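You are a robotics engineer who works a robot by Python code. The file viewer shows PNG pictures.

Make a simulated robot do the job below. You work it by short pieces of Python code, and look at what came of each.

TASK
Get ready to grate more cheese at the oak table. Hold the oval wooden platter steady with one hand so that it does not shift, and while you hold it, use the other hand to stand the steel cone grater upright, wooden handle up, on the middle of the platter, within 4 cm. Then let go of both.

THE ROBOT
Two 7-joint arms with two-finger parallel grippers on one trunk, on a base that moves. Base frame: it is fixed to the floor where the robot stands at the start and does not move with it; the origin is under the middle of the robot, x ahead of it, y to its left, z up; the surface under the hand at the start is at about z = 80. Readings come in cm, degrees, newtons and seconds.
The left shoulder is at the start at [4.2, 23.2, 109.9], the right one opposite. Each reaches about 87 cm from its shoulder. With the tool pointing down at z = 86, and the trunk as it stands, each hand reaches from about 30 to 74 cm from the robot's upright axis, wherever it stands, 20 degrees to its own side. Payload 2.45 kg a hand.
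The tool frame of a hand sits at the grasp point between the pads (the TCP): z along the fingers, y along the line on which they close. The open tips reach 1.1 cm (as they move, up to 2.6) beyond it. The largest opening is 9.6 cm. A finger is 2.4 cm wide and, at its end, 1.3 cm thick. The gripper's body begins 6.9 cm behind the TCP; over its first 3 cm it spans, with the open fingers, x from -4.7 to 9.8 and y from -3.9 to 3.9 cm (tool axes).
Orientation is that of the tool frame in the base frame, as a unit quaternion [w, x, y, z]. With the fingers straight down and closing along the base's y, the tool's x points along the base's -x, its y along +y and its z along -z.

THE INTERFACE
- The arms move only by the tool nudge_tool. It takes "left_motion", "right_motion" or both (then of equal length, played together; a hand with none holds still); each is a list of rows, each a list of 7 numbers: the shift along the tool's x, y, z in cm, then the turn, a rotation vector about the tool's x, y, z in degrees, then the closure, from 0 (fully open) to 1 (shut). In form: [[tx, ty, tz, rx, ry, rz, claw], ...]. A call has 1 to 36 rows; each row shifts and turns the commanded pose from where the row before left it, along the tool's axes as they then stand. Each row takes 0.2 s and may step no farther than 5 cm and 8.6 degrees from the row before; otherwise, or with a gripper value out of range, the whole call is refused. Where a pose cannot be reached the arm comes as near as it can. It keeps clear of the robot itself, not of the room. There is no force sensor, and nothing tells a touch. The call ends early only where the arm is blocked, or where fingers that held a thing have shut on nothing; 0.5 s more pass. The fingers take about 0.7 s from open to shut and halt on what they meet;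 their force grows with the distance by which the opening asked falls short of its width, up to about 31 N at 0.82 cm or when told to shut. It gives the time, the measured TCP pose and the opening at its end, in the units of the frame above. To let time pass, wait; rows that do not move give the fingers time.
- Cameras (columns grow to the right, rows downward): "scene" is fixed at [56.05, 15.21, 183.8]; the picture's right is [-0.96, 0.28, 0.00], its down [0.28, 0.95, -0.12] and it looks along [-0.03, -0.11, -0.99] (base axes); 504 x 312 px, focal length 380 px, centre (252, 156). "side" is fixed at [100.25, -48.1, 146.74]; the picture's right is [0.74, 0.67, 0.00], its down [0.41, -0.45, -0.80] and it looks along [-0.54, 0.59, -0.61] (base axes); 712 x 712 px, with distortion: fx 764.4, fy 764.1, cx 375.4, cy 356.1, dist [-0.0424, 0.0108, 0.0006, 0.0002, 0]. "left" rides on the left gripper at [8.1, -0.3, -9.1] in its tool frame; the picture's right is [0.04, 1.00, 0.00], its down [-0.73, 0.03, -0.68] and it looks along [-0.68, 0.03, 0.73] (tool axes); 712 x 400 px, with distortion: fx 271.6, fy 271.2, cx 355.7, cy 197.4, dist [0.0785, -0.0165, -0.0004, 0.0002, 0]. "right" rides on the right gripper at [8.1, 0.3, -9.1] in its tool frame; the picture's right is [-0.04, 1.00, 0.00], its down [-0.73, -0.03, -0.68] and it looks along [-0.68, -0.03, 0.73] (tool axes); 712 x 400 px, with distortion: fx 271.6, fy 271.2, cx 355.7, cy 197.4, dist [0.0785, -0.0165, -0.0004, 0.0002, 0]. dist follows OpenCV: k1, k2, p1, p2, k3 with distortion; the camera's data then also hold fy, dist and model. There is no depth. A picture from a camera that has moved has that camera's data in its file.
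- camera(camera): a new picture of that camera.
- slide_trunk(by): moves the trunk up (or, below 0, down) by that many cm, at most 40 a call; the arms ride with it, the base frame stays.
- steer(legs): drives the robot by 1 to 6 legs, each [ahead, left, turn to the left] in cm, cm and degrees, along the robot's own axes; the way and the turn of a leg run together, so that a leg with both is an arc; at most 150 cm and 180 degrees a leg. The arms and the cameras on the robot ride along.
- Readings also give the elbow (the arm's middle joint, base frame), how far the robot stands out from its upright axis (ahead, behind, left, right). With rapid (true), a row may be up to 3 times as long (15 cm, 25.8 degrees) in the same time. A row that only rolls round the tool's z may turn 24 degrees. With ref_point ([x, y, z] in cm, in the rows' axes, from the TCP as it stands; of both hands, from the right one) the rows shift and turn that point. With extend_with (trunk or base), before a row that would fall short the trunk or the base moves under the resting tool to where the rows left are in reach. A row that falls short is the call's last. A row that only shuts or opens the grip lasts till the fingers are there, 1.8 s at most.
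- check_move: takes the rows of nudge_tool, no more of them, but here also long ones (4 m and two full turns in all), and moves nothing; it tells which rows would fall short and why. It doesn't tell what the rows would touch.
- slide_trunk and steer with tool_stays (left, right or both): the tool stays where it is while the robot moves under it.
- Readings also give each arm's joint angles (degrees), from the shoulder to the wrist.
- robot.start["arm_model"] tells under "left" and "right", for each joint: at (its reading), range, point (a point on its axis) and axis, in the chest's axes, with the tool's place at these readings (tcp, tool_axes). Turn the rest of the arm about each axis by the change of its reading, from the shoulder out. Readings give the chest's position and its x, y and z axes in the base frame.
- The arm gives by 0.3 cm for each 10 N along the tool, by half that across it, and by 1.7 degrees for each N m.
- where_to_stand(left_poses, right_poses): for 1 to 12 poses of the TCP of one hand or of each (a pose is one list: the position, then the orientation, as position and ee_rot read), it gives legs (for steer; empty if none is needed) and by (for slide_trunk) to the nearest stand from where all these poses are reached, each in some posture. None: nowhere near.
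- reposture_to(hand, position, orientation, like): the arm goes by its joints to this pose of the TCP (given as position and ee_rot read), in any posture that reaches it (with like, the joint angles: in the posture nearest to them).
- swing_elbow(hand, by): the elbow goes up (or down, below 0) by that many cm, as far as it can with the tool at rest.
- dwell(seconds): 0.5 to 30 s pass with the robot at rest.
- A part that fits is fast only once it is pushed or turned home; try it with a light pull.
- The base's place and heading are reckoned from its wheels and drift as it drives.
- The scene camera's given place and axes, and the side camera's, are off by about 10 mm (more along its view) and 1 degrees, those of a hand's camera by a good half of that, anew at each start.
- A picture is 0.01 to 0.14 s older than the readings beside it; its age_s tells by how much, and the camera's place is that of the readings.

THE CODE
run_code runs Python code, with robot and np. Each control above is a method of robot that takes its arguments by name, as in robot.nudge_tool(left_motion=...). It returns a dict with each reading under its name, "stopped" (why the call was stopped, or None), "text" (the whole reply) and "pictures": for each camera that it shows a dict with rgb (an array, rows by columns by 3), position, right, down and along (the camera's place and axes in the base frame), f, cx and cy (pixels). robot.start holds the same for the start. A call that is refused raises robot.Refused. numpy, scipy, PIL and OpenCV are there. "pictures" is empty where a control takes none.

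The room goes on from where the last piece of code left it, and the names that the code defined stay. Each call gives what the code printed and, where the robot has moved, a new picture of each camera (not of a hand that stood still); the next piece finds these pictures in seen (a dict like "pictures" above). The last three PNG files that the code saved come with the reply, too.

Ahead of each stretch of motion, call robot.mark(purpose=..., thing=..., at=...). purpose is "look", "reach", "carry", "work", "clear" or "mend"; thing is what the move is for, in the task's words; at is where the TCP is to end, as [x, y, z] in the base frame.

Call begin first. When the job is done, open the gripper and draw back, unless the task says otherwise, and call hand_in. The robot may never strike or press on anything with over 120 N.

Request:
begin()

```text
The code runs in /workdir/runs/start0.
clock: 0.0
left_position: [49.36, 33.36, 112.96]
left_ee_rot: [-0.001, -0.001, 1.0, 0.0]
left_width: 9.62
left_joint angles: [120.1, 53.3, -83.8, 88.5, -75.2, 115.3, -140.7]
left_elbow: [24.92, 49.15, 119.73]
right_position: [43.37, -12.95, 107.86]
right_ee_rot: [0.0, 0.0, 1.0, -0.001]
right_width: 9.61
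right_joint angles: [102.5, 33.8, -65.1, 107.1, -75.6, 115.2, -102.3]
right_elbow: [33.9, -40.24, 114.71]
trunk travel left (down, up): [-26.8, 29.8]
robot x, y, heading: [-0.06, 0.09, 0.1]
stands out: [54.7, 27.5, 56.1, 47.4]
chest position: [2.69, 0.12, 110.12]
chest axes: [[0.994, -0.0001, -0.1098], [0.0, 1.0, -0.0011], [0.1098, 0.0011, 0.994]]
at 0 s; pictures: scene, right, left, side
```

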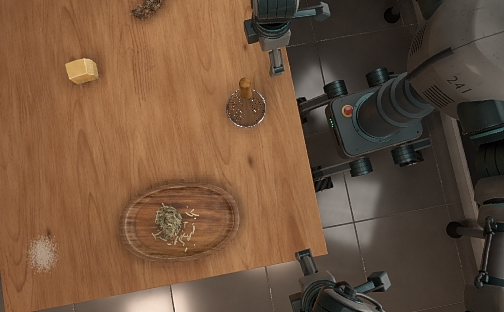

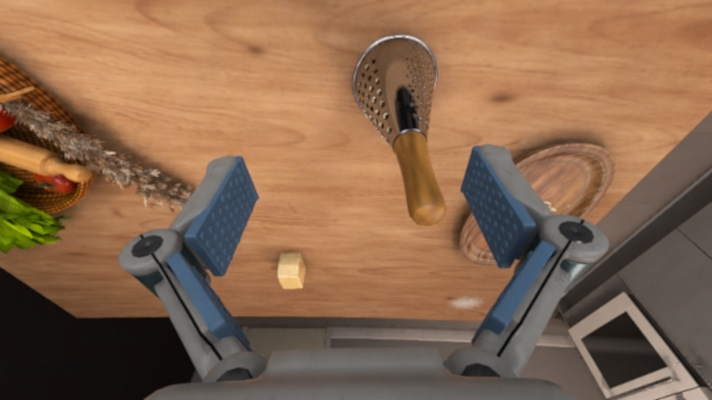

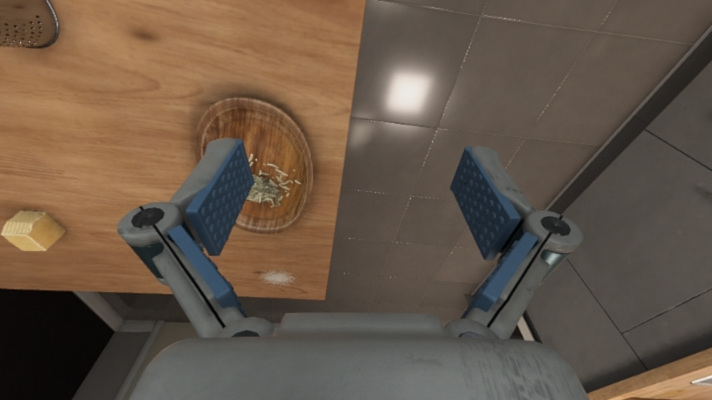

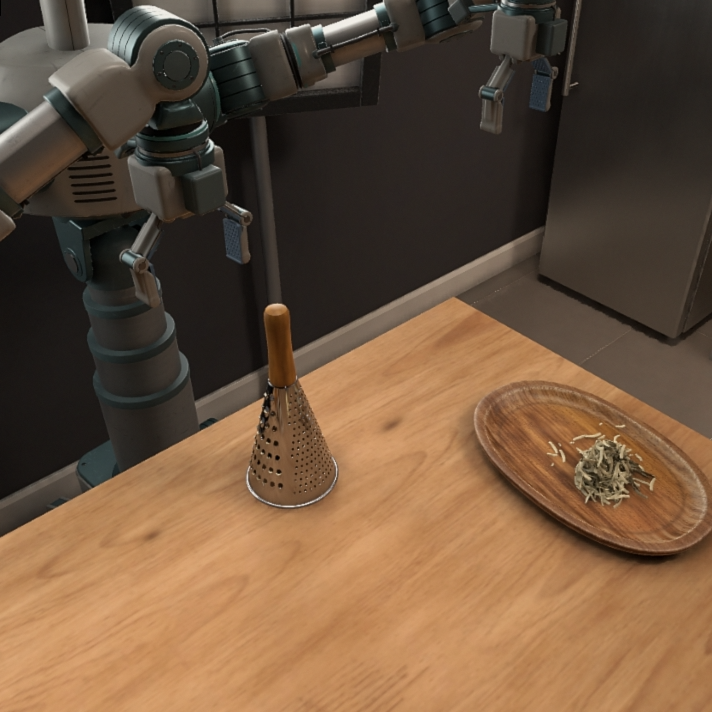

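```python
import cv2, numpy as np
from PIL import Image
from scipy.spatial.transform import Rotation as R
S=robot.start
print({k:v for k,v in S.items() if k not in('pictures','text')})
P=S['pictures']
for k,p in P.items():
    print(k,{a:b for a,b in p.items() if a!='rgb'})
def crop(p,box,s,name):
    im=Image.fromarray(np.asarray(p['rgb']).astype('uint8')).crop(box)
    im=im.resize((im.width*s,im.height*s),Image.BICUBIC); im.save(name)
crop(P['scene'],(100,50,340,290),4,'a.png')
crop(P['side'],(440,340,712,600),4,'b.png')
crop(P['side'],(200,280,400,530),4,'c.png')
```

```text
{'stopped': None, 'clock': 0.0, 'left_position': [49.36, 33.36, 112.96], 'left_ee_rot': [-0.001, -0.001, 1.0, 0.0], 'left_width': 9.62, 'left_joint angles': [120.1, 53.3, -83.8, 88.5, -75.2, 115.3, -140.7], 'left_elbow': [24.92, 49.15, 119.73], 'right_position': [43.37, -12.95, 107.86], 'right_ee_rot': [0.0, 0.0, 1.0, -0.001], 'right_width': 9.61, 'right_joint angles': [102.5, 33.8, -65.1, 107.1, -75.6, 115.2, -102.3], 'right_elbow': [33.9, -40.24, 114.71], 'trunk travel left (down, up)': [-26.8, 29.8], 'robot x, y, heading': [-0.06, 0.09, 0.1], 'stands out': [54.7, 27.5, 56.1, 47.4], 'chest position': [2.69, 0.12, 110.12], 'chest axes': [[0.994, -0.0001, -0.1098], [0.0, 1.0, -0.0011], [0.1098, 0.0011, 0.994]], 'arm_model': {'left': {'at': [120.09, 53.3, -83.8, 88.47, -75.24, 115.31, -140.66], 'range': [[-66.0, 170.0], [-23.0, 147.0], [-147.0, 147.0], [2.0, 144.0], [-164.0, 164.0], [-115.0, 115.0], [-172.0, 172.0]], 'point': [[1.49, 16.02, 0.1], [1.49, 23.12, 0.11], [6.8, 31.37, 3.23], [21.11, 48.82, 12.01], [29.18, 45.5, 17.99], [43.12, 33.15, 28.83], [43.74, 33.16, 23.37]], 'axis': [[0.0001, -1.0, -0.0011], [-0.5053, -0.001, 0.8629], [-0.5156, -0.8015, -0.3028], [0.5771, -0.0636, -0.8142], [-0.6468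, 0.573, -0.5033], [0.6291, 0.7739, 0.0726], [-0.1131, -0.0012, 0.9936]], 'slides': [False, False, False, False, False, False, False], 'tcp': [45.46, 33.18, 8.31], 'tool_axes': [[-0.9936, -0.0009, -0.1131], [-0.001, 1.0, 0.0011], [0.1131, 0.0012, -0.9936]]}, 'right': {'at': [102.47, 33.84, -65.12, 107.1, -75.62, 115.2, -102.33], 'range': [[-66.0, 170.0], [-23.0, 147.0], [-147.0, 147.0], [2.0, 144.0], [-164.0, 164.0], [-115.0, 115.0], [-172.0, 172.0]], 'point': [[1.49, -16.26, 0.07], [1.49, -23.36, 0.06], [9.84, -29.09, 1.94], [30.52, -40.18, 7.91], [34.69, -32.17, 13.43], [37.8, -13.14, 23.03], [38.42, -13.14, 17.57]], 'axis': [[0.0001, -1.0, -0.0011], [0.2203, 0.0011, -0.9754], [0.8102, -0.557, 0.1824], [-0.4284, -0.3504, 0.8329], [0.1441, 0.8835, 0.4458], [-0.9705, 0.2142, -0.1108], [0.1136, 0.0008, -0.9935]], 'slides': [False, False, False, False, False, False, False], 'tcp': [40.14, -13.12, 2.5], 'tool_axes': [[-0.9935, 0.0007, -0.1136], [0.0006, 1.0, 0.0009], [0.1136, 0.0008, -0.9935]]}}}
scene {'position': array([ 56.05,  15.21, 183.8 ]), 'right': array([-0.96,  0.28,  0.  ]), 'down': array([ 0.2782,  0.9536, -0.1156]), 'along': array([-0.0324, -0.111 , -0.9933]), 'f': 380.0, 'cx': 252.0, 'cy': 156.0, 'age_s': 0.042}
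right {'position': array([ 35.29, -12.64, 116.83]), 'right': array([ 0.0407,  0.9992, -0.0028]), 'down': array([ 0.7335, -0.0279,  0.6791]), 'along': array([ 0.6784, -0.0297, -0.7341]), 'f': 271.6, 'cx': 355.7, 'cy': 197.4, 'fy': 271.2, 'dist': array([ 0.0785, -0.0165, -0.0004,  0.0002,  0.    ]), 'model': 'radial', 'age_s': 0.05}
left {'position': array([ 41.23,  33.03, 121.98]), 'right': array([-0.0405,  0.9992, -0.0018]), 'down': array([0.7342, 0.031 , 0.6783]), 'along': array([ 0.6777,  0.0261, -0.7349]), 'f': 271.6, 'cx': 355.7, 'cy': 197.4, 'fy': 271.2, 'dist': array([ 0.0785, -0.0165, -0.0004,  0.0002,  0.    ]), 'model': 'radial', 'age_s': 0.026}
side {'position': array([100.25, -48.1 , 146.74]), 'right': array([0.7385, 0.6743, 0.    ]), 'down': array([ 0.4091, -0.448 , -0.795 ]), 'along': array([-0.536 ,  0.5871, -0.6067]), 'f': 764.4, 'cx': 375.4, 'cy': 356.1, 'fy': 764.1, 'dist': array([-0.0424,  0.0108,  0.0006,  0.0002,  0.    ]), 'model': 'radial', 'age_s': 0.043}
at 0 s; pictures: a.png, b.png, c.png
```

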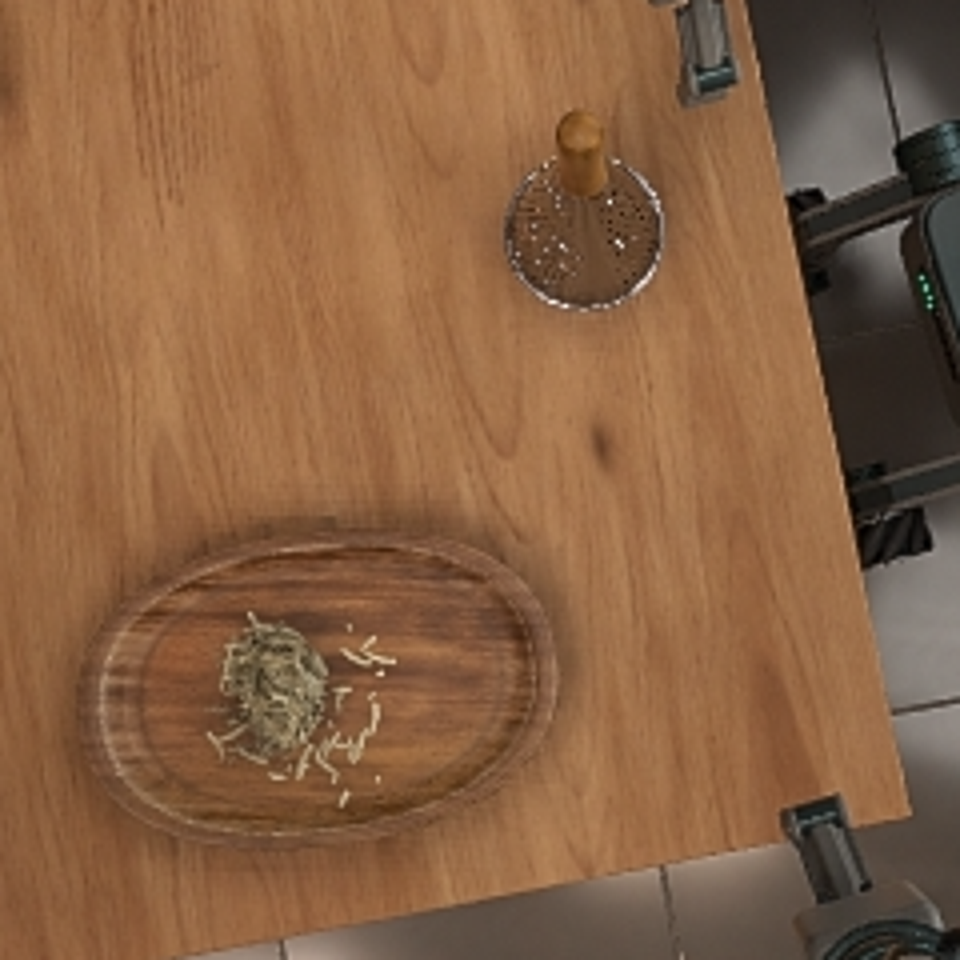

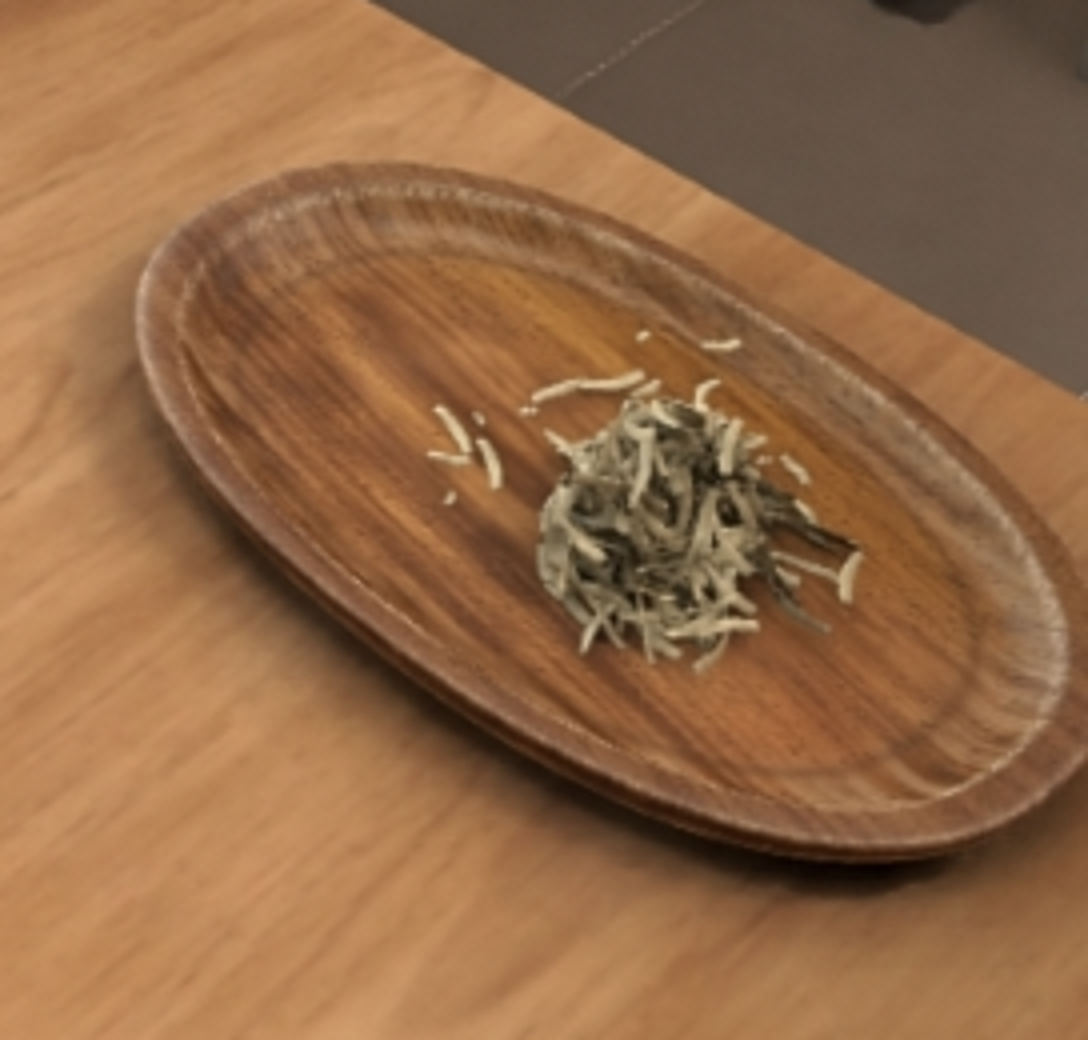

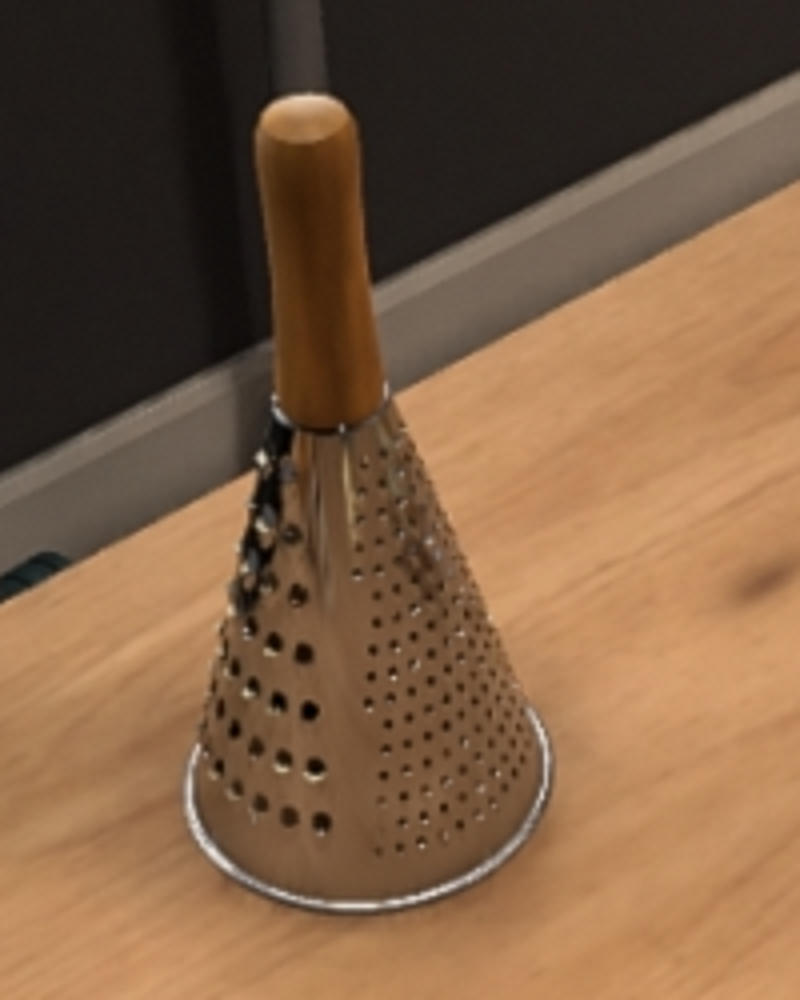

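```python
def Kd(p):
    K=np.array([[p['f'],0,p['cx']],[0,p.get('fy',p['f']),p['cy']],[0,0,1.]])
    return K,np.array(p.get('dist',np.zeros(5)),float)
def Rc(p):
    M=np.array([p['right'],p['down'],p['along']],float)
    u,s,vt=np.linalg.svd(M); return u@vt
def ray(p,uv):
    K,d=Kd(p)
    xy=cv2.undistortPointsIter(np.array([[uv]],float),K,d,None,None,(3,100,1e-9))[0,0]
    v=Rc(p).T@np.array([xy[0],xy[1],1]); return np.array(p['position'],float),v/np.linalg.norm(v)
def proj(p,X):
    K,d=Kd(p); X=np.atleast_2d(X).astype(float)
    Xc=(X-np.array(p['position']))@Rc(p).T
    return cv2.projectPoints(Xc,np.zeros(3),np.zeros(3),K,d)[0][:,0]
def onz(p,uv,z):
    o,v=ray(p,uv); return o+v*(z-o[2])/v[2]
def tri(obs):
    A=np.zeros((3,3));b=np.zeros(3)
    rs=[ray(p,uv) for p,uv in obs]
    for o,v in rs:
        M=np.eye(3)-np.outer(v,v);A+=M;b+=M@o
    X=np.linalg.solve(A,b)
    return X,[round(float(np.linalg.norm(np.cross(X-o,v))),2) for o,v in rs]
np.set_printoptions(precision=2,suppress=True)
print('knot',tri([(P['scene'],(250,161)),(P['side'],(392,425)),(P['right'],(501,98)),(P['left'],(144,35))]))
print('corner',tri([(P['scene'],(327.5,253.5)),(P['side'],(455,297))]))
print('top',tri([(P['scene'],(244.5,82)),(P['side'],(276.5,309)),(P['right'],(428,214))]))
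print('base',tri([(P['scene'],(246,107.5)),(P['side'],(292,476)),(P['right'],(395,77))]))
print('heap',tri([(P['scene'],(169,221)),(P['side'],(605,470)),(P['left'],(264,188))]))
crop(P['right'],(320,20,640,280),4,'a.png')
crop(P['left'],(120,10,380,320),4,'b.png')
crop(P['scene'],(0,0,504,312),3,'c.png')
```

```text
knot (array([52.66,  5.84, 80.34]), [1.38, 0.96, 0.97, 0.56])
corner (array([41.24, 34.37, 81.59]), [0.43, 0.43])
top (array([ 50.07,  -8.56, 104.04]), [1.11, 0.67, 0.95])
base (array([49.64, -8.62, 80.14]), [1.51, 0.89, 1.4])
heap (array([77.98, 15.56, 81.66]), [1.46, 0.87, 1.2])
at 0 s; pictures: a.png, b.png, c.png
```

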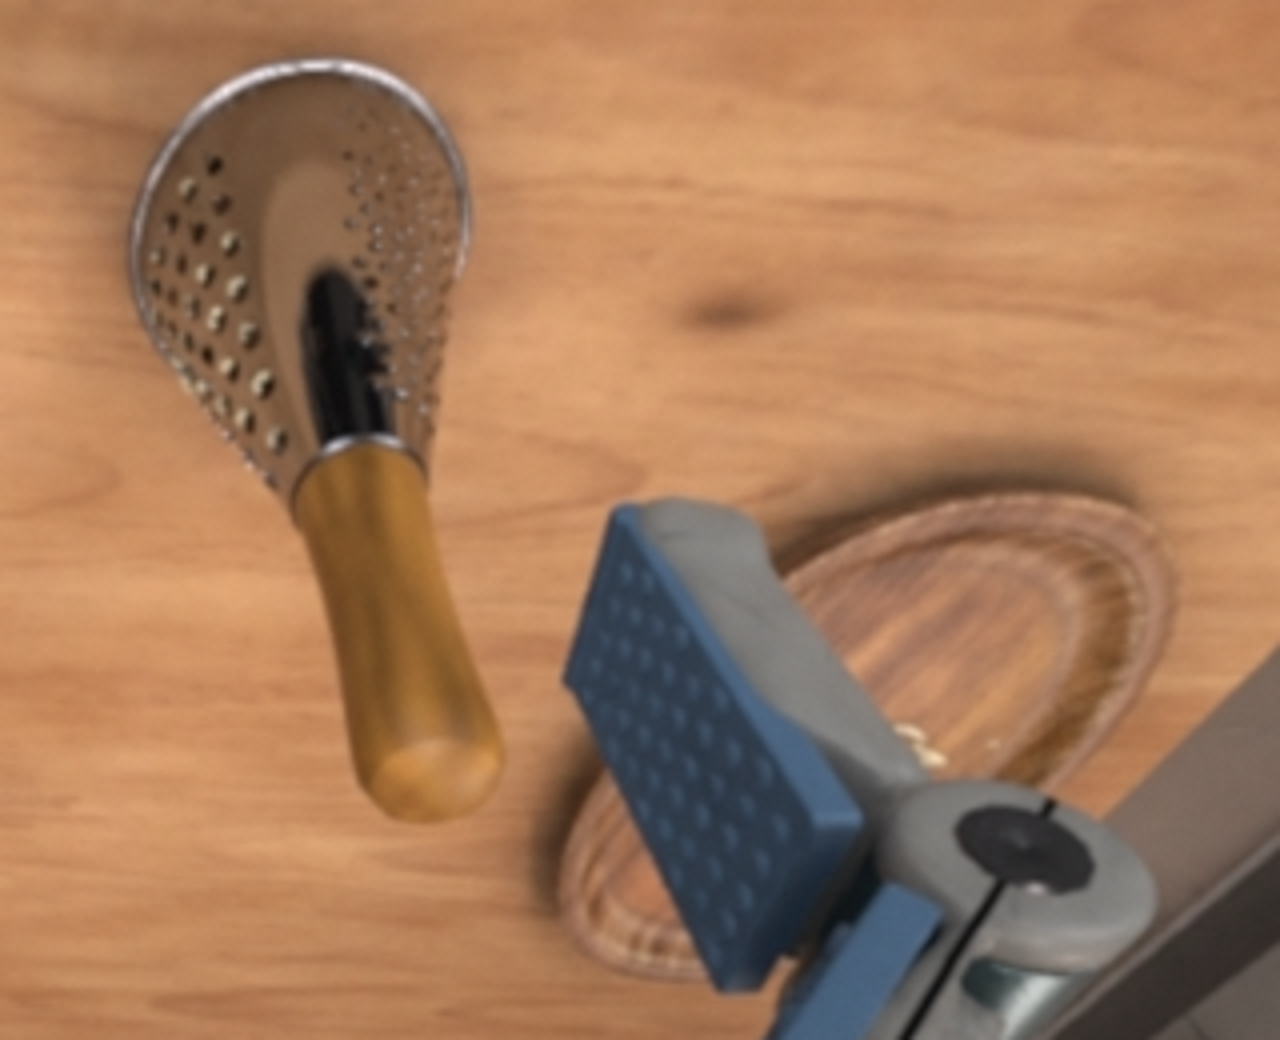

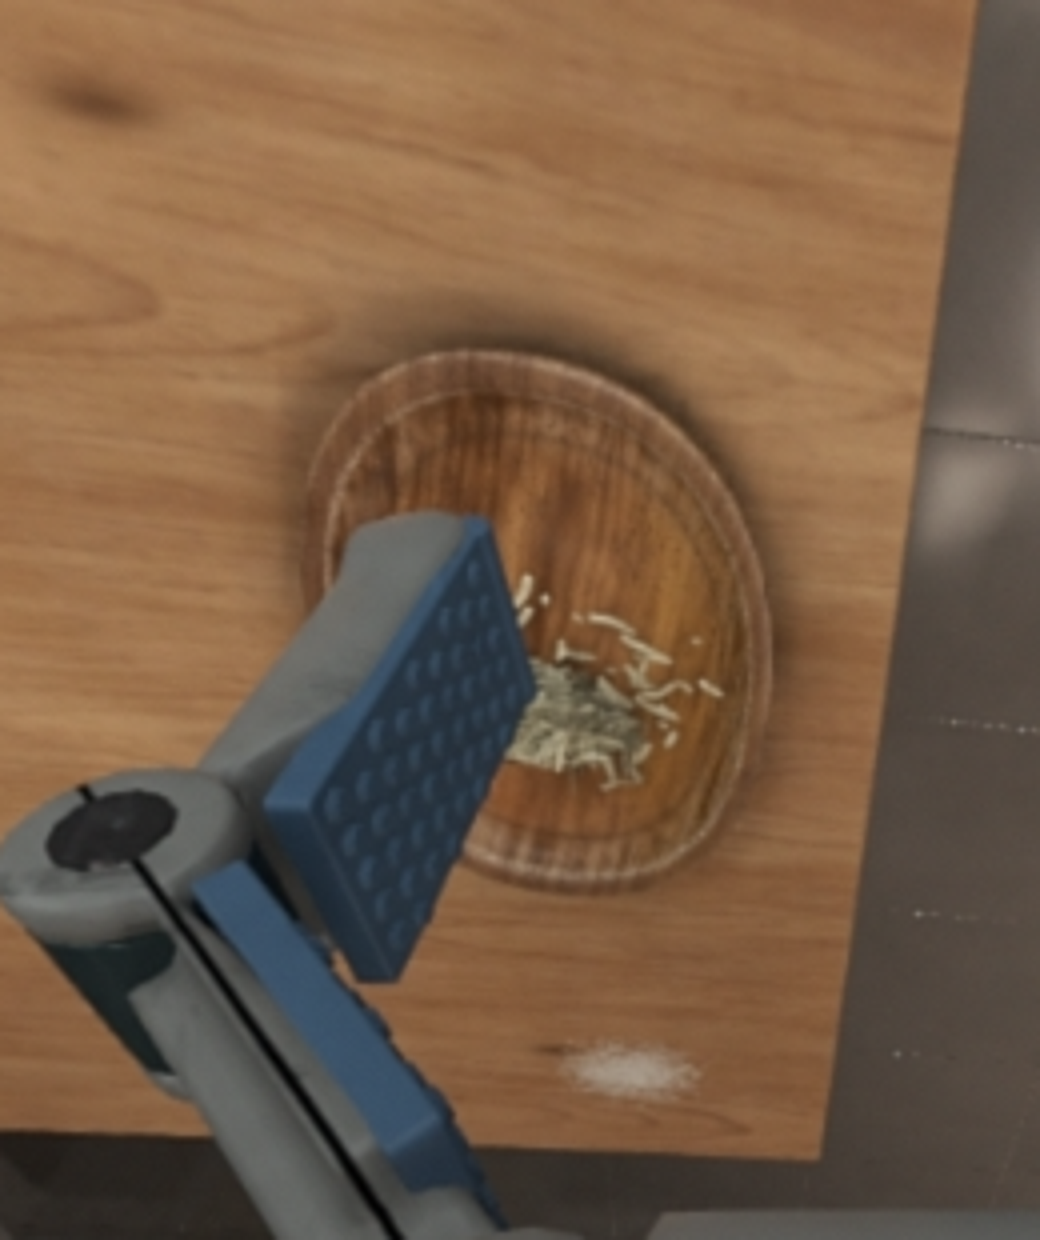

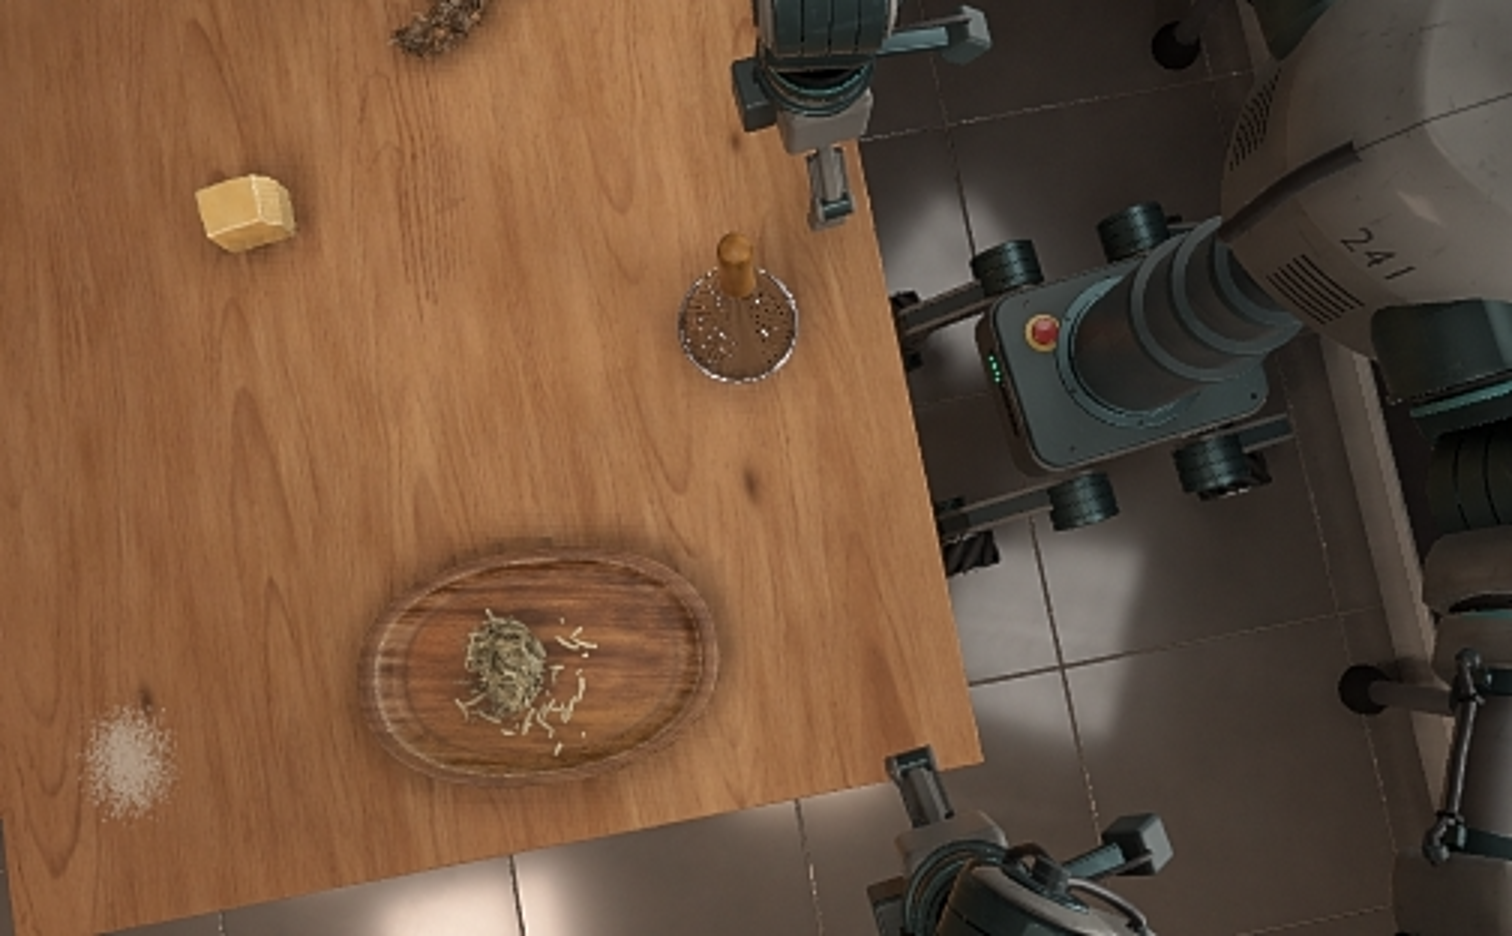

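```python
def Rq(q): return R.from_quat([q[1],q[2],q[3],q[0]]).as_matrix()
def pose(r,h): return np.array(r[h+'_position'],float),Rq(r[h+'_ee_rot'])
from PIL import ImageDraw
def cropg(p,box,s,pts=None,step=10,gain=1.0,lines=None):
    a=np.clip(np.asarray(p['rgb']).astype(float)*gain,0,255).astype('uint8')
    im=Image.fromarray(a).crop(box)
    im=im.resize((im.width*s,im.height*s),Image.BICUBIC); d=ImageDraw.Draw(im)
    f=lambda u,v:((u-box[0]+.5)*s,(v-box[1]+.5)*s)
    for u in range((box[0]//step+1)*step,box[2],step):
        x,_=f(u,0); d.line([x,0,x,6],fill='yellow'); d.text((x+2,6),str(u),fill='yellow')
    for v in range((box[1]//step+1)*step,box[3],step):
        _,y=f(0,v); d.line([0,y,6,y],fill='yellow'); d.text((8,y-4),str(v),fill='yellow')
    if pts is not None:
        for u,v in pts:
            x,y=f(u,v); d.ellipse([x-2,y-2,x+2,y+2],fill='red')
    if lines is not None:
        for L in lines: d.line([f(u,v) for u,v in L],fill='lime')
    return im
def hcat(ims,name):
    W=sum(i.width for i in ims);H=max(i.height for i in ims);o=Image.new('RGB',(W,H));x=0
    for i in ims:o.paste(i,(x,0));x+=i.width
    o.save(name)
def tips(r,h,z=1.1):
    t,M=pose(r,h);w=r[h+'_width']/2
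    return np.array([t+M@np.array([a*1.2,b*w,z]) for b in(-1,1) for a in(1,-1)])
hcat([cropg(P['side'],(110,190,270,320),5,proj(P['side'],tips(S,'right')),gain=1.5),cropg(P['side'],(465,40,575,150),6,proj(P['side'],tips(S,'left')),gain=1.5)],'a.png')
hcat([cropg(P['scene'],(240,20,320,100),8,proj(P['scene'],tips(S,'right')),gain=1.3),cropg(P['scene'],(275,232,355,312),8,proj(P['scene'],tips(S,'left')),gain=1.3)],'b.png')
hcat([cropg(P[h],b,4,proj(P[h],tips(S,h))) for h in('right','left') for b in((175,125,275,285),(440,125,540,285))],'c.png')
for c in P:
    for h in('left','right'):
        if c in('side','scene',h): print(c,h,proj(P[c],tips(S,h)).round(1).tolist())
```

```text
scene left [[313.2, 258.0], [300.7, 261.7], [329.0, 309.9], [316.4, 313.8]]
scene right [[271.3, 31.6], [260.4, 34.6], [284.4, 73.7], [273.4, 76.9]]
right right [[247.4, 160.4], [262.5, 199.7], [466.5, 153.0], [454.7, 194.1]]
left left [[247.1, 153.8], [258.6, 194.4], [465.1, 161.0], [450.0, 200.1]]
side left [[482.3, 130.5], [498.3, 135.4], [525.4, 110.7], [541.0, 115.2]]
side right [[142.2, 298.2], [156.6, 307.5], [221.1, 260.7], [236.0, 268.8]]
at 0 s; pictures: a.png, b.png, c.png
```

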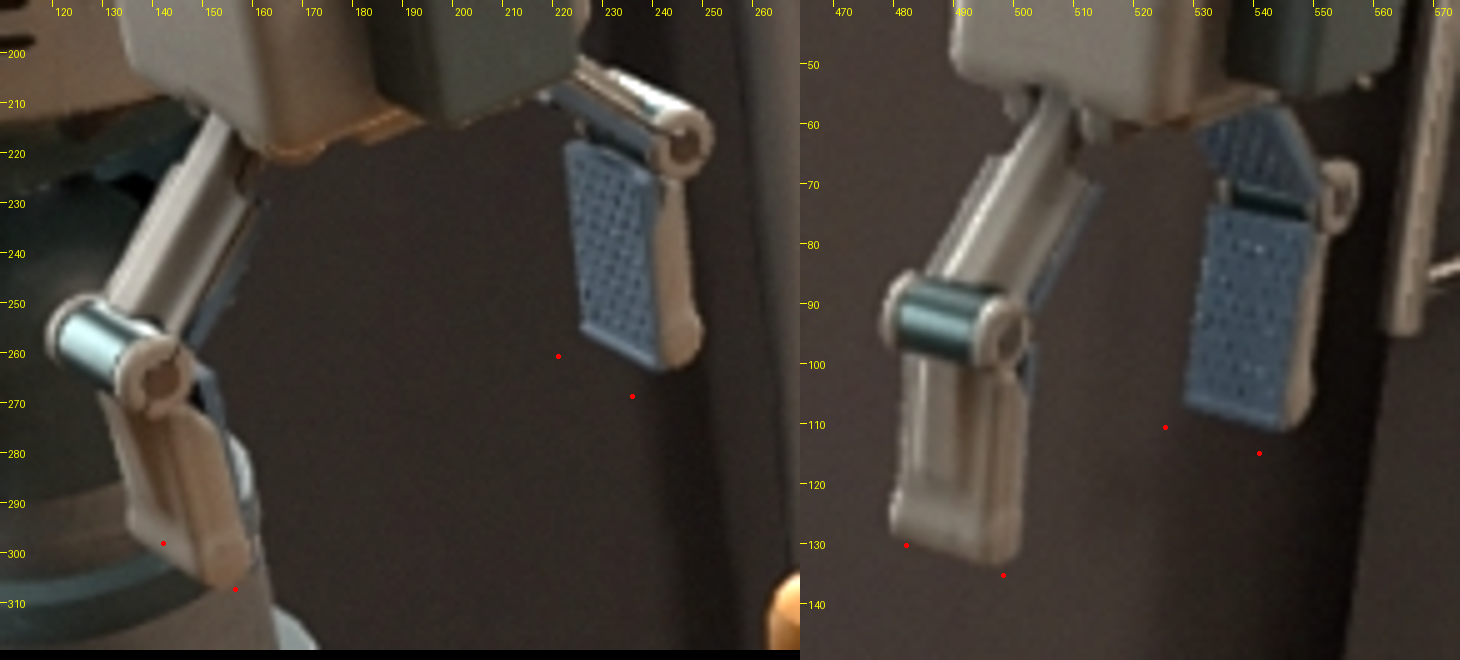

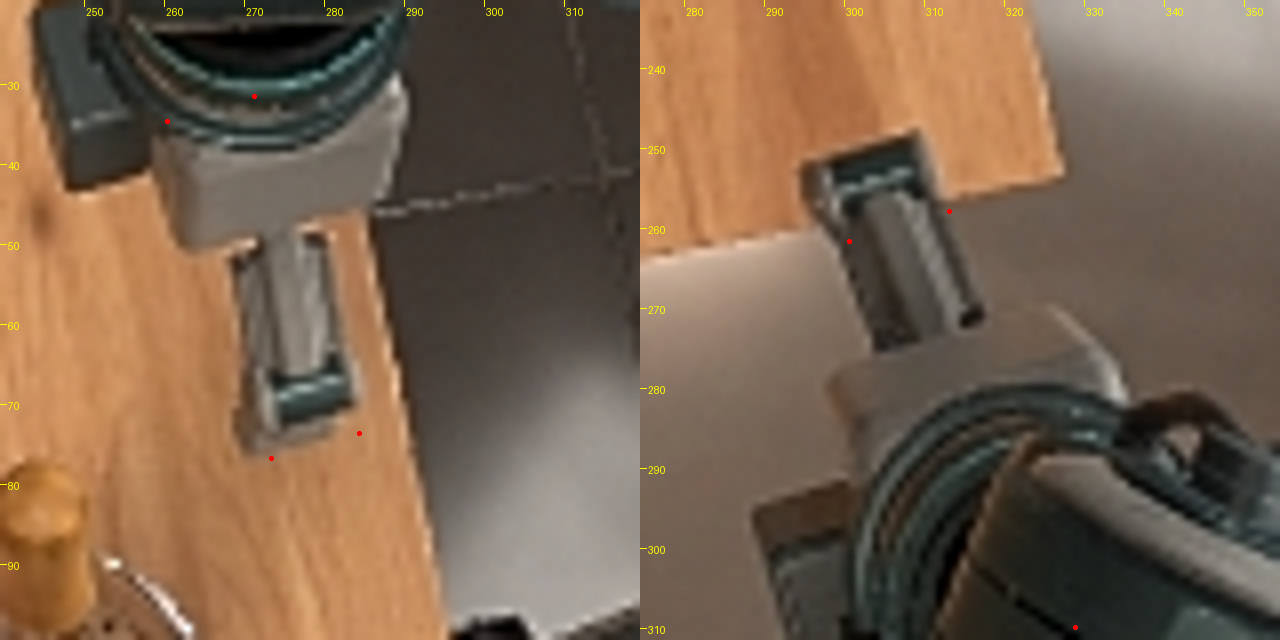

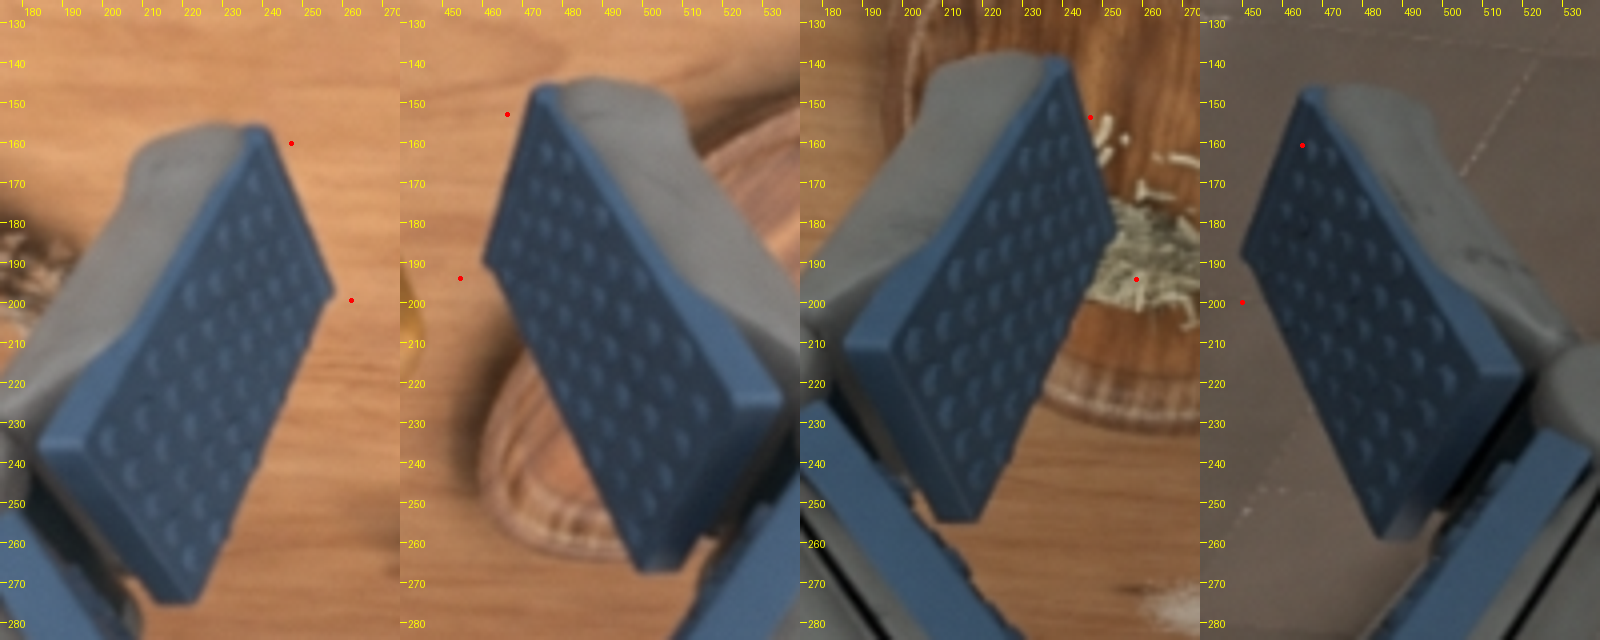

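```python
from scipy.optimize import least_squares
def cp(x0,y0,s,L): return [(x0+x/s-.5,y0+y/s-.5) for x,y in L]
views={'scene':('scene',P['scene']),'side':('side',P['side']),'L0':('left',P['left']),'R0':('right',P['right'])}
cams=['scene','side','left','right']
def corr(p,c):
    M=R.from_rotvec(np.radians(c[3:])).as_matrix()@Rc(p)
    q=dict(p);q['position']=np.array(p['position'])+Rc(p).T@c[:3];q['right'],q['down'],q['along']=M
    return q
feat={
'knot':{'scene':(249.8,160.8),'side':(390.8,425),'R0':(500.8,97.8),'L0':(142.5,35)},
'corner':{'scene':(327.3,253.4),'side':(455,296.5)},
'salt':{'scene':(42.2,253.5),'L0':(277.5,277.5),'R0':(464,302)},
'knot2':{'scene':(47.8,231.8),'L0':(257,271.8)},
'shred':{'scene':(185.8,249),'side':(620,425.8),'L0':(297.5,181.5)},
'dot':{'scene':(194,244.2),'side':(600.2,423.5),'L0':(293.5,169.5),'R0':(568,205.8)},
'dot2':{'scene':(194.7,218),'side':(559.2,444),'L0':(255.7,159.2)},
'top':{'scene':(244.3,82),'side':(276.6,308.5),'R0':(427.5,214.5)},
}
ontable={'knot','corner','salt','knot2'}
padobs=[('R0',S,'right',{(1,-1,0):(240.5,157),(-1,-1,0):(258.5,197.5),(1,-1,1):(194.5,236.5),(-1,-1,1):(223,275),(1,1,0):(473,147),(-1,1,0):(460,190),(1,1,1):(523,226),(-1,1,1):(499,267.5)}),
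('L0',S,'left',{(1,-1,0):(241,140),(-1,-1,0):(253.5,183),(1,-1,1):(196.5,211.5),(-1,-1,1):(218.5,255),(1,1,0):(465.5,147.5),(-1,1,0):(449.5,188),(1,1,1):(509.5,218),(-1,1,1):(484.5,259)}),
('side',S,'right',{(1,1,0):(225.7,255.5),(-1,1,0):(240.5,263.5),(1,1,1):(222.5,219),(-1,1,1):(238,226)}),
('side',S,'left',{(1,1,0):(528.7,107),(-1,1,0):(544,111.3),(1,1,1):(532.5,73.5),(-1,1,1):(548.5,77.5)})]
ring={'scene':cp(100,50,4,[(506,232),(516,275),(545,300),(585,309),(630,294),(657,262),(664,230),(652,188),(618,161),(520,188)]),
'side':cp(200,280,4,[(190,800),(200,842),(240,882),(290,902),(350,908),(420,897),(490,862),(535,815),(548,765),(536,722),(197,755)]),
'R0':cp(320,20,4,[(136,250),(150,185),(195,118),(250,80),(320,65),(380,76),(430,115),(460,170),(467,220),(142,305)])}
# outer edge of rim
rim={'side':cp(440,340,4,[(136,320),(150,258),(200,210),(270,177),(350,162),(450,168),(550,195),(650,238),(750,296),(850,356),(950,432),(1030,516),(1085,600),(1080,758),(1020,803),(950,832),(870,842),(780,830),(680,797),(580,748),(480,688),(380,620),(280,540),(200,456),(155,388)]),
'scene':cp(100,50,4,[(82,720),(92,665),(130,612),(200,565),(280,538),(360,531),(440,540),(505,575),(545,625),(556,675),(540,725),(495,772),(420,818),(340,842),(260,848),(180,835),(120,800)]),
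'L0':cp(120,10,4,[(301,570),(306,490),(335,415),(390,368),(470,349),(550,358),(630,392),(700,456),(750,540),(772,630),(770,720),(745,800),(700,862),(640,890),(580,893),(510,882)]),
'R0':cp(320,20,4,[(790,574),(860,530),(940,501),(1030,489),(1110,500),(1160,535),(1175,590),(1160,650),(1120,715),(1070,775),(600,772),(568,835),(559,890),(575,940),(620,972),(680,980)])}
# edge of the flat floor
flo={'side':cp(440,340,4,[(330,262),(400,250),(480,260),(560,283),(640,317),(760,395),(850,465),(930,545),(970,610),(972,670),(940,725),(880,762),(800,773),(740,767)]),
'scene':cp(100,50,4,[(143,700),(150,745),(185,790),(230,808),(160,655)]),
'L0':cp(120,10,4,[(560,440),(620,470),(680,535),(715,610),(680,795),(640,828),(580,836),(510,826)]),
'R0':cp(320,20,4,[(930,560),(1000,550),(1050,570),(1068,610),(1055,665),(1020,725)])}
def sup(X,c,th,a,b,n):
    d=X[:,:2]-c; u=d@np.array([np.cos(th),np.sin(th)]); v=d@np.array([-np.sin(th),np.cos(th)])
    k=(abs(u/a)**n+abs(v/b)**n)**(1/n); return np.hypot(u,v)*(1-1/k)
def onzs(p,L,z): return np.array([onz(p,uv,z) for uv in L])
def BA(verbose=True):
    names=list(feat)
    X0=[tri([(views[v][1],uv) for v,uv in feat[n].items()])[0] for n in names]
    g0=[80,1.15,1.1,-3.2,4.85, 50,-8.6,5.3, 75,16.5,-.1,16,10.5,2.3,82.3,12.5,8,80.6]
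    x0=np.r_[np.zeros(24),g0,np.ravel(X0)]
    def res(x,det=False):
        C=dict(zip(cams,x[:24].reshape(4,6)));g=x[24:42];X=x[42:].reshape(-1,3)
        V={k:corr(p,C[c]) for k,(c,p) in views.items()}
        r={}
        for c in cams: r['p'+c]=C[c]/(np.array([.7,.7,1.2,.7,.7,.7]) if c in('scene','side') else np.array([.4,.4,.5,.4,.4,.4]))
        r['g']=(g[:5]-[80,1.15,1.1,-3.2,4.83])/[1,.1,.1,1,.07]
        for n,Xn in zip(names,X):
            for v,uv in feat[n].items(): r[n+v]=(proj(V[v],Xn)[0]-uv)/(1.5 if n in('salt','top') else .8)
            if n in ontable: r[n+'z']=np.array([(Xn[2]-g[0])/.05])
        for i,(v,rd,h,o) in enumerate(padobs):
            t,M=pose(rd,h)
            pts=np.array([t+M@[a*g[1],b*g[4],g[2+k]] for a,b,k in o])
            r['pad%d'%i]=(proj(V[v],pts)-np.array(list(o.values()))).ravel()/1.2
        for v,L in ring.items(): r['ring'+v]=(np.linalg.norm(onzs(V[v],L,g[0]+.25)[:,:2]-g[5:7],axis=1)-g[7])/.15
        for v,L in rim.items(): r['rim'+v]=sup(onzs(V[v],L,g[14]),g[8:10],*g[10:14])/.25
        for v,L in flo.items(): r['flo'+v]=sup(onzs(V[v],L,g[17]),g[8:10],g[10],g[15],g[16],g[13])/.3
        return r if det else np.concatenate(list(r.values()))
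    s=least_squares(res,x0,loss='soft_l1',f_scale=1.5)
    sd=np.sqrt(np.diag(np.linalg.inv(s.jac.T@s.jac)))
    C=dict(zip(cams,s.x[:24].reshape(4,6)));g=s.x[24:42]
    if verbose:
        print(C)
        for n,a,b in zip('zt pa ptip pbase pw gx gy gr cx cy th a b n zrim fa fb zf'.split(),g,sd[24:42]):print(n,round(a,2),'+-',round(b,2),end='; ')
        print();print(dict(zip(names,s.x[42:].reshape(-1,3))))
        print({k:round(float(np.sqrt(np.mean(v**2))),1) for k,v in res(s.x,True).items()})
    return C,g,dict(zip(names,s.x[42:].reshape(-1,3)))
C,g,F=BA()
```

```text
{'scene': array([ 0.57,  0.03,  1.09,  0.6 , -0.38, -0.11]), 'side': array([-0.25,  0.61, -0.18, -0.04,  0.16, -0.15]), 'left': array([-0.06,  0.66,  0.28, -0.24, -0.67, -0.38]), 'right': array([ 0.04,  0.07,  0.59,  0.5 ,  0.18, -0.54])}
zt 79.95 +- 0.19; pa 1.15 +- 0.02; ptip 1.09 +- 0.1; pbase -3.18 +- 0.11; pw 4.9 +- 0.05; gx 49.7 +- 0.11; gy -8.31 +- 0.1; gr 5.35 +- 0.04; cx 74.9 +- 0.14; cy 16.43 +- 0.16; th -0.15 +- 0.01; a 15.63 +- 0.09; b 9.97 +- 0.07; n 2.25 +- 0.05; zrim 81.76 +- 0.18; fa 12.15 +- 0.11; fb 7.56 +- 0.14; zf 80.66 +- 0.2; 
{'knot': array([52.7 ,  6.09, 79.95]), 'corner': array([40.15, 35.65, 79.95]), 'salt': array([112.15,  14.24,  79.95]), 'knot2': array([109.42,   9.21,  79.95]), 'shred': array([75.28, 23.78, 81.64]), 'dot': array([72.95, 23.21, 81.03]), 'dot2': array([71.  , 16.68, 80.82]), 'top': array([ 49.73,  -8.31, 103.59])}
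{'pscene': 0.6, 'pside': 0.4, 'pleft': 1.1, 'pright': 0.9, 'g': 0.5, 'knotscene': 0.1, 'knotside': 0.1, 'knotR0': 0.2, 'knotL0': 0.2, 'knotz': 0.0, 'cornerscene': 0.7, 'cornerside': 0.4, 'cornerz': 0.1, 'saltscene': 0.1, 'saltL0': 0.3, 'saltR0': 0.3, 'saltz': 0.1, 'knot2scene': 0.3, 'knot2L0': 0.5, 'knot2z': 0.1, 'shredscene': 0.3, 'shredside': 0.2, 'shredL0': 0.1, 'dotscene': 0.2, 'dotside': 0.2, 'dotL0': 0.3, 'dotR0': 0.4, 'dot2scene': 0.1, 'dot2side': 0.0, 'dot2L0': 0.0, 'topscene': 0.1, 'topside': 0.6, 'topR0': 0.3, 'pad0': 1.1, 'pad1': 1.0, 'pad2': 0.6, 'pad3': 0.4, 'ringscene': 0.9, 'ringside': 0.5, 'ringR0': 0.5, 'rimside': 0.6, 'rimscene': 1.3, 'rimL0': 0.4, 'rimR0': 0.7, 'floside': 0.4, 'floscene': 1.2, 'floL0': 1.0, 'floR0': 0.9}
at 0 s; pictures: none, as the robot has not moved
```

```python
V={k:corr(p,C[c]) for k,(c,p) in views.items()}
pc=g[8:10];th=g[10];eu=np.array([np.cos(th),np.sin(th),0]);ev=np.array([-np.sin(th),np.cos(th),0])
def ortho(p,z,s=22,U=18,W=12):
    uu,vv=np.meshgrid(np.arange(-U*s,U*s)/s,-np.arange(-W*s,W*s)/s)
    X=np.r_[pc,z]+uu[...,None]*eu+vv[...,None]*ev
    m=proj(p,X.reshape(-1,3)).reshape(*uu.shape,2).astype('float32')
    im=Image.fromarray(cv2.remap(np.asarray(p['rgb']).astype('uint8'),m[...,0],m[...,1],cv2.INTER_CUBIC));d=ImageDraw.Draw(im)
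    for u in range(-U+1,U):
        for v in range(-W+1,W):
            if u%2==0 and v%2==0:
                x,y=(u+U)*s,(W-v)*s; k=3 if u==v==0 else 1; d.ellipse([x-k,y-k,x+k,y+k],fill='cyan')
    return im
hcat([ortho(V['side'],81.8),ortho(V['scene'],81.5)],'a.png')
hcat([ortho(V['side'],80.6),ortho(V['L0'],81.8)],'b.png')
gx=np.array([g[5],g[6]])
t=np.linspace(0,2*np.pi,60)
def circ(c,z,r): return np.c_[c[0]+r*np.cos(t),c[1]+r*np.sin(t),np.full_like(t,z)]
Ls=[circ(gx,80.2,5.35),circ(gx,95,1.45),circ(gx,102.8,1.25),circ(gx,99,1.25)]
hcat([cropg(V['side'],(230,290,350,515),4,lines=[proj(V['side'],L) for L in Ls]),cropg(V['R0'],(340,20,460,240),4,lines=[proj(V['R0'],L) for L in Ls])],'c.png')
print('heap',tri([(V['scene'],(169,221)),(V['side'],(605,462)),(V['L0'],(262,190))]))
print('edge',onz(V['scene'],(290,68),80),onz(V['scene'],(327,253),80),onz(V['scene'],(100,296),80),'wheel',onz(V['scene'],(320,183),6),'base',onz(V['scene'],(333,122),35))
```

```text
heap (array([77.4 , 16.21, 82.02]), [0.71, 0.25, 0.63])
edge [ 34.63 -15.65  80.  ] [40.   35.44 80.  ] [100.21  29.1   80.  ] wheel [22.35 18.67  6.  ] base [15.62 -3.39 35.  ]
at 0 s; pictures: a.png, b.png, c.png
```

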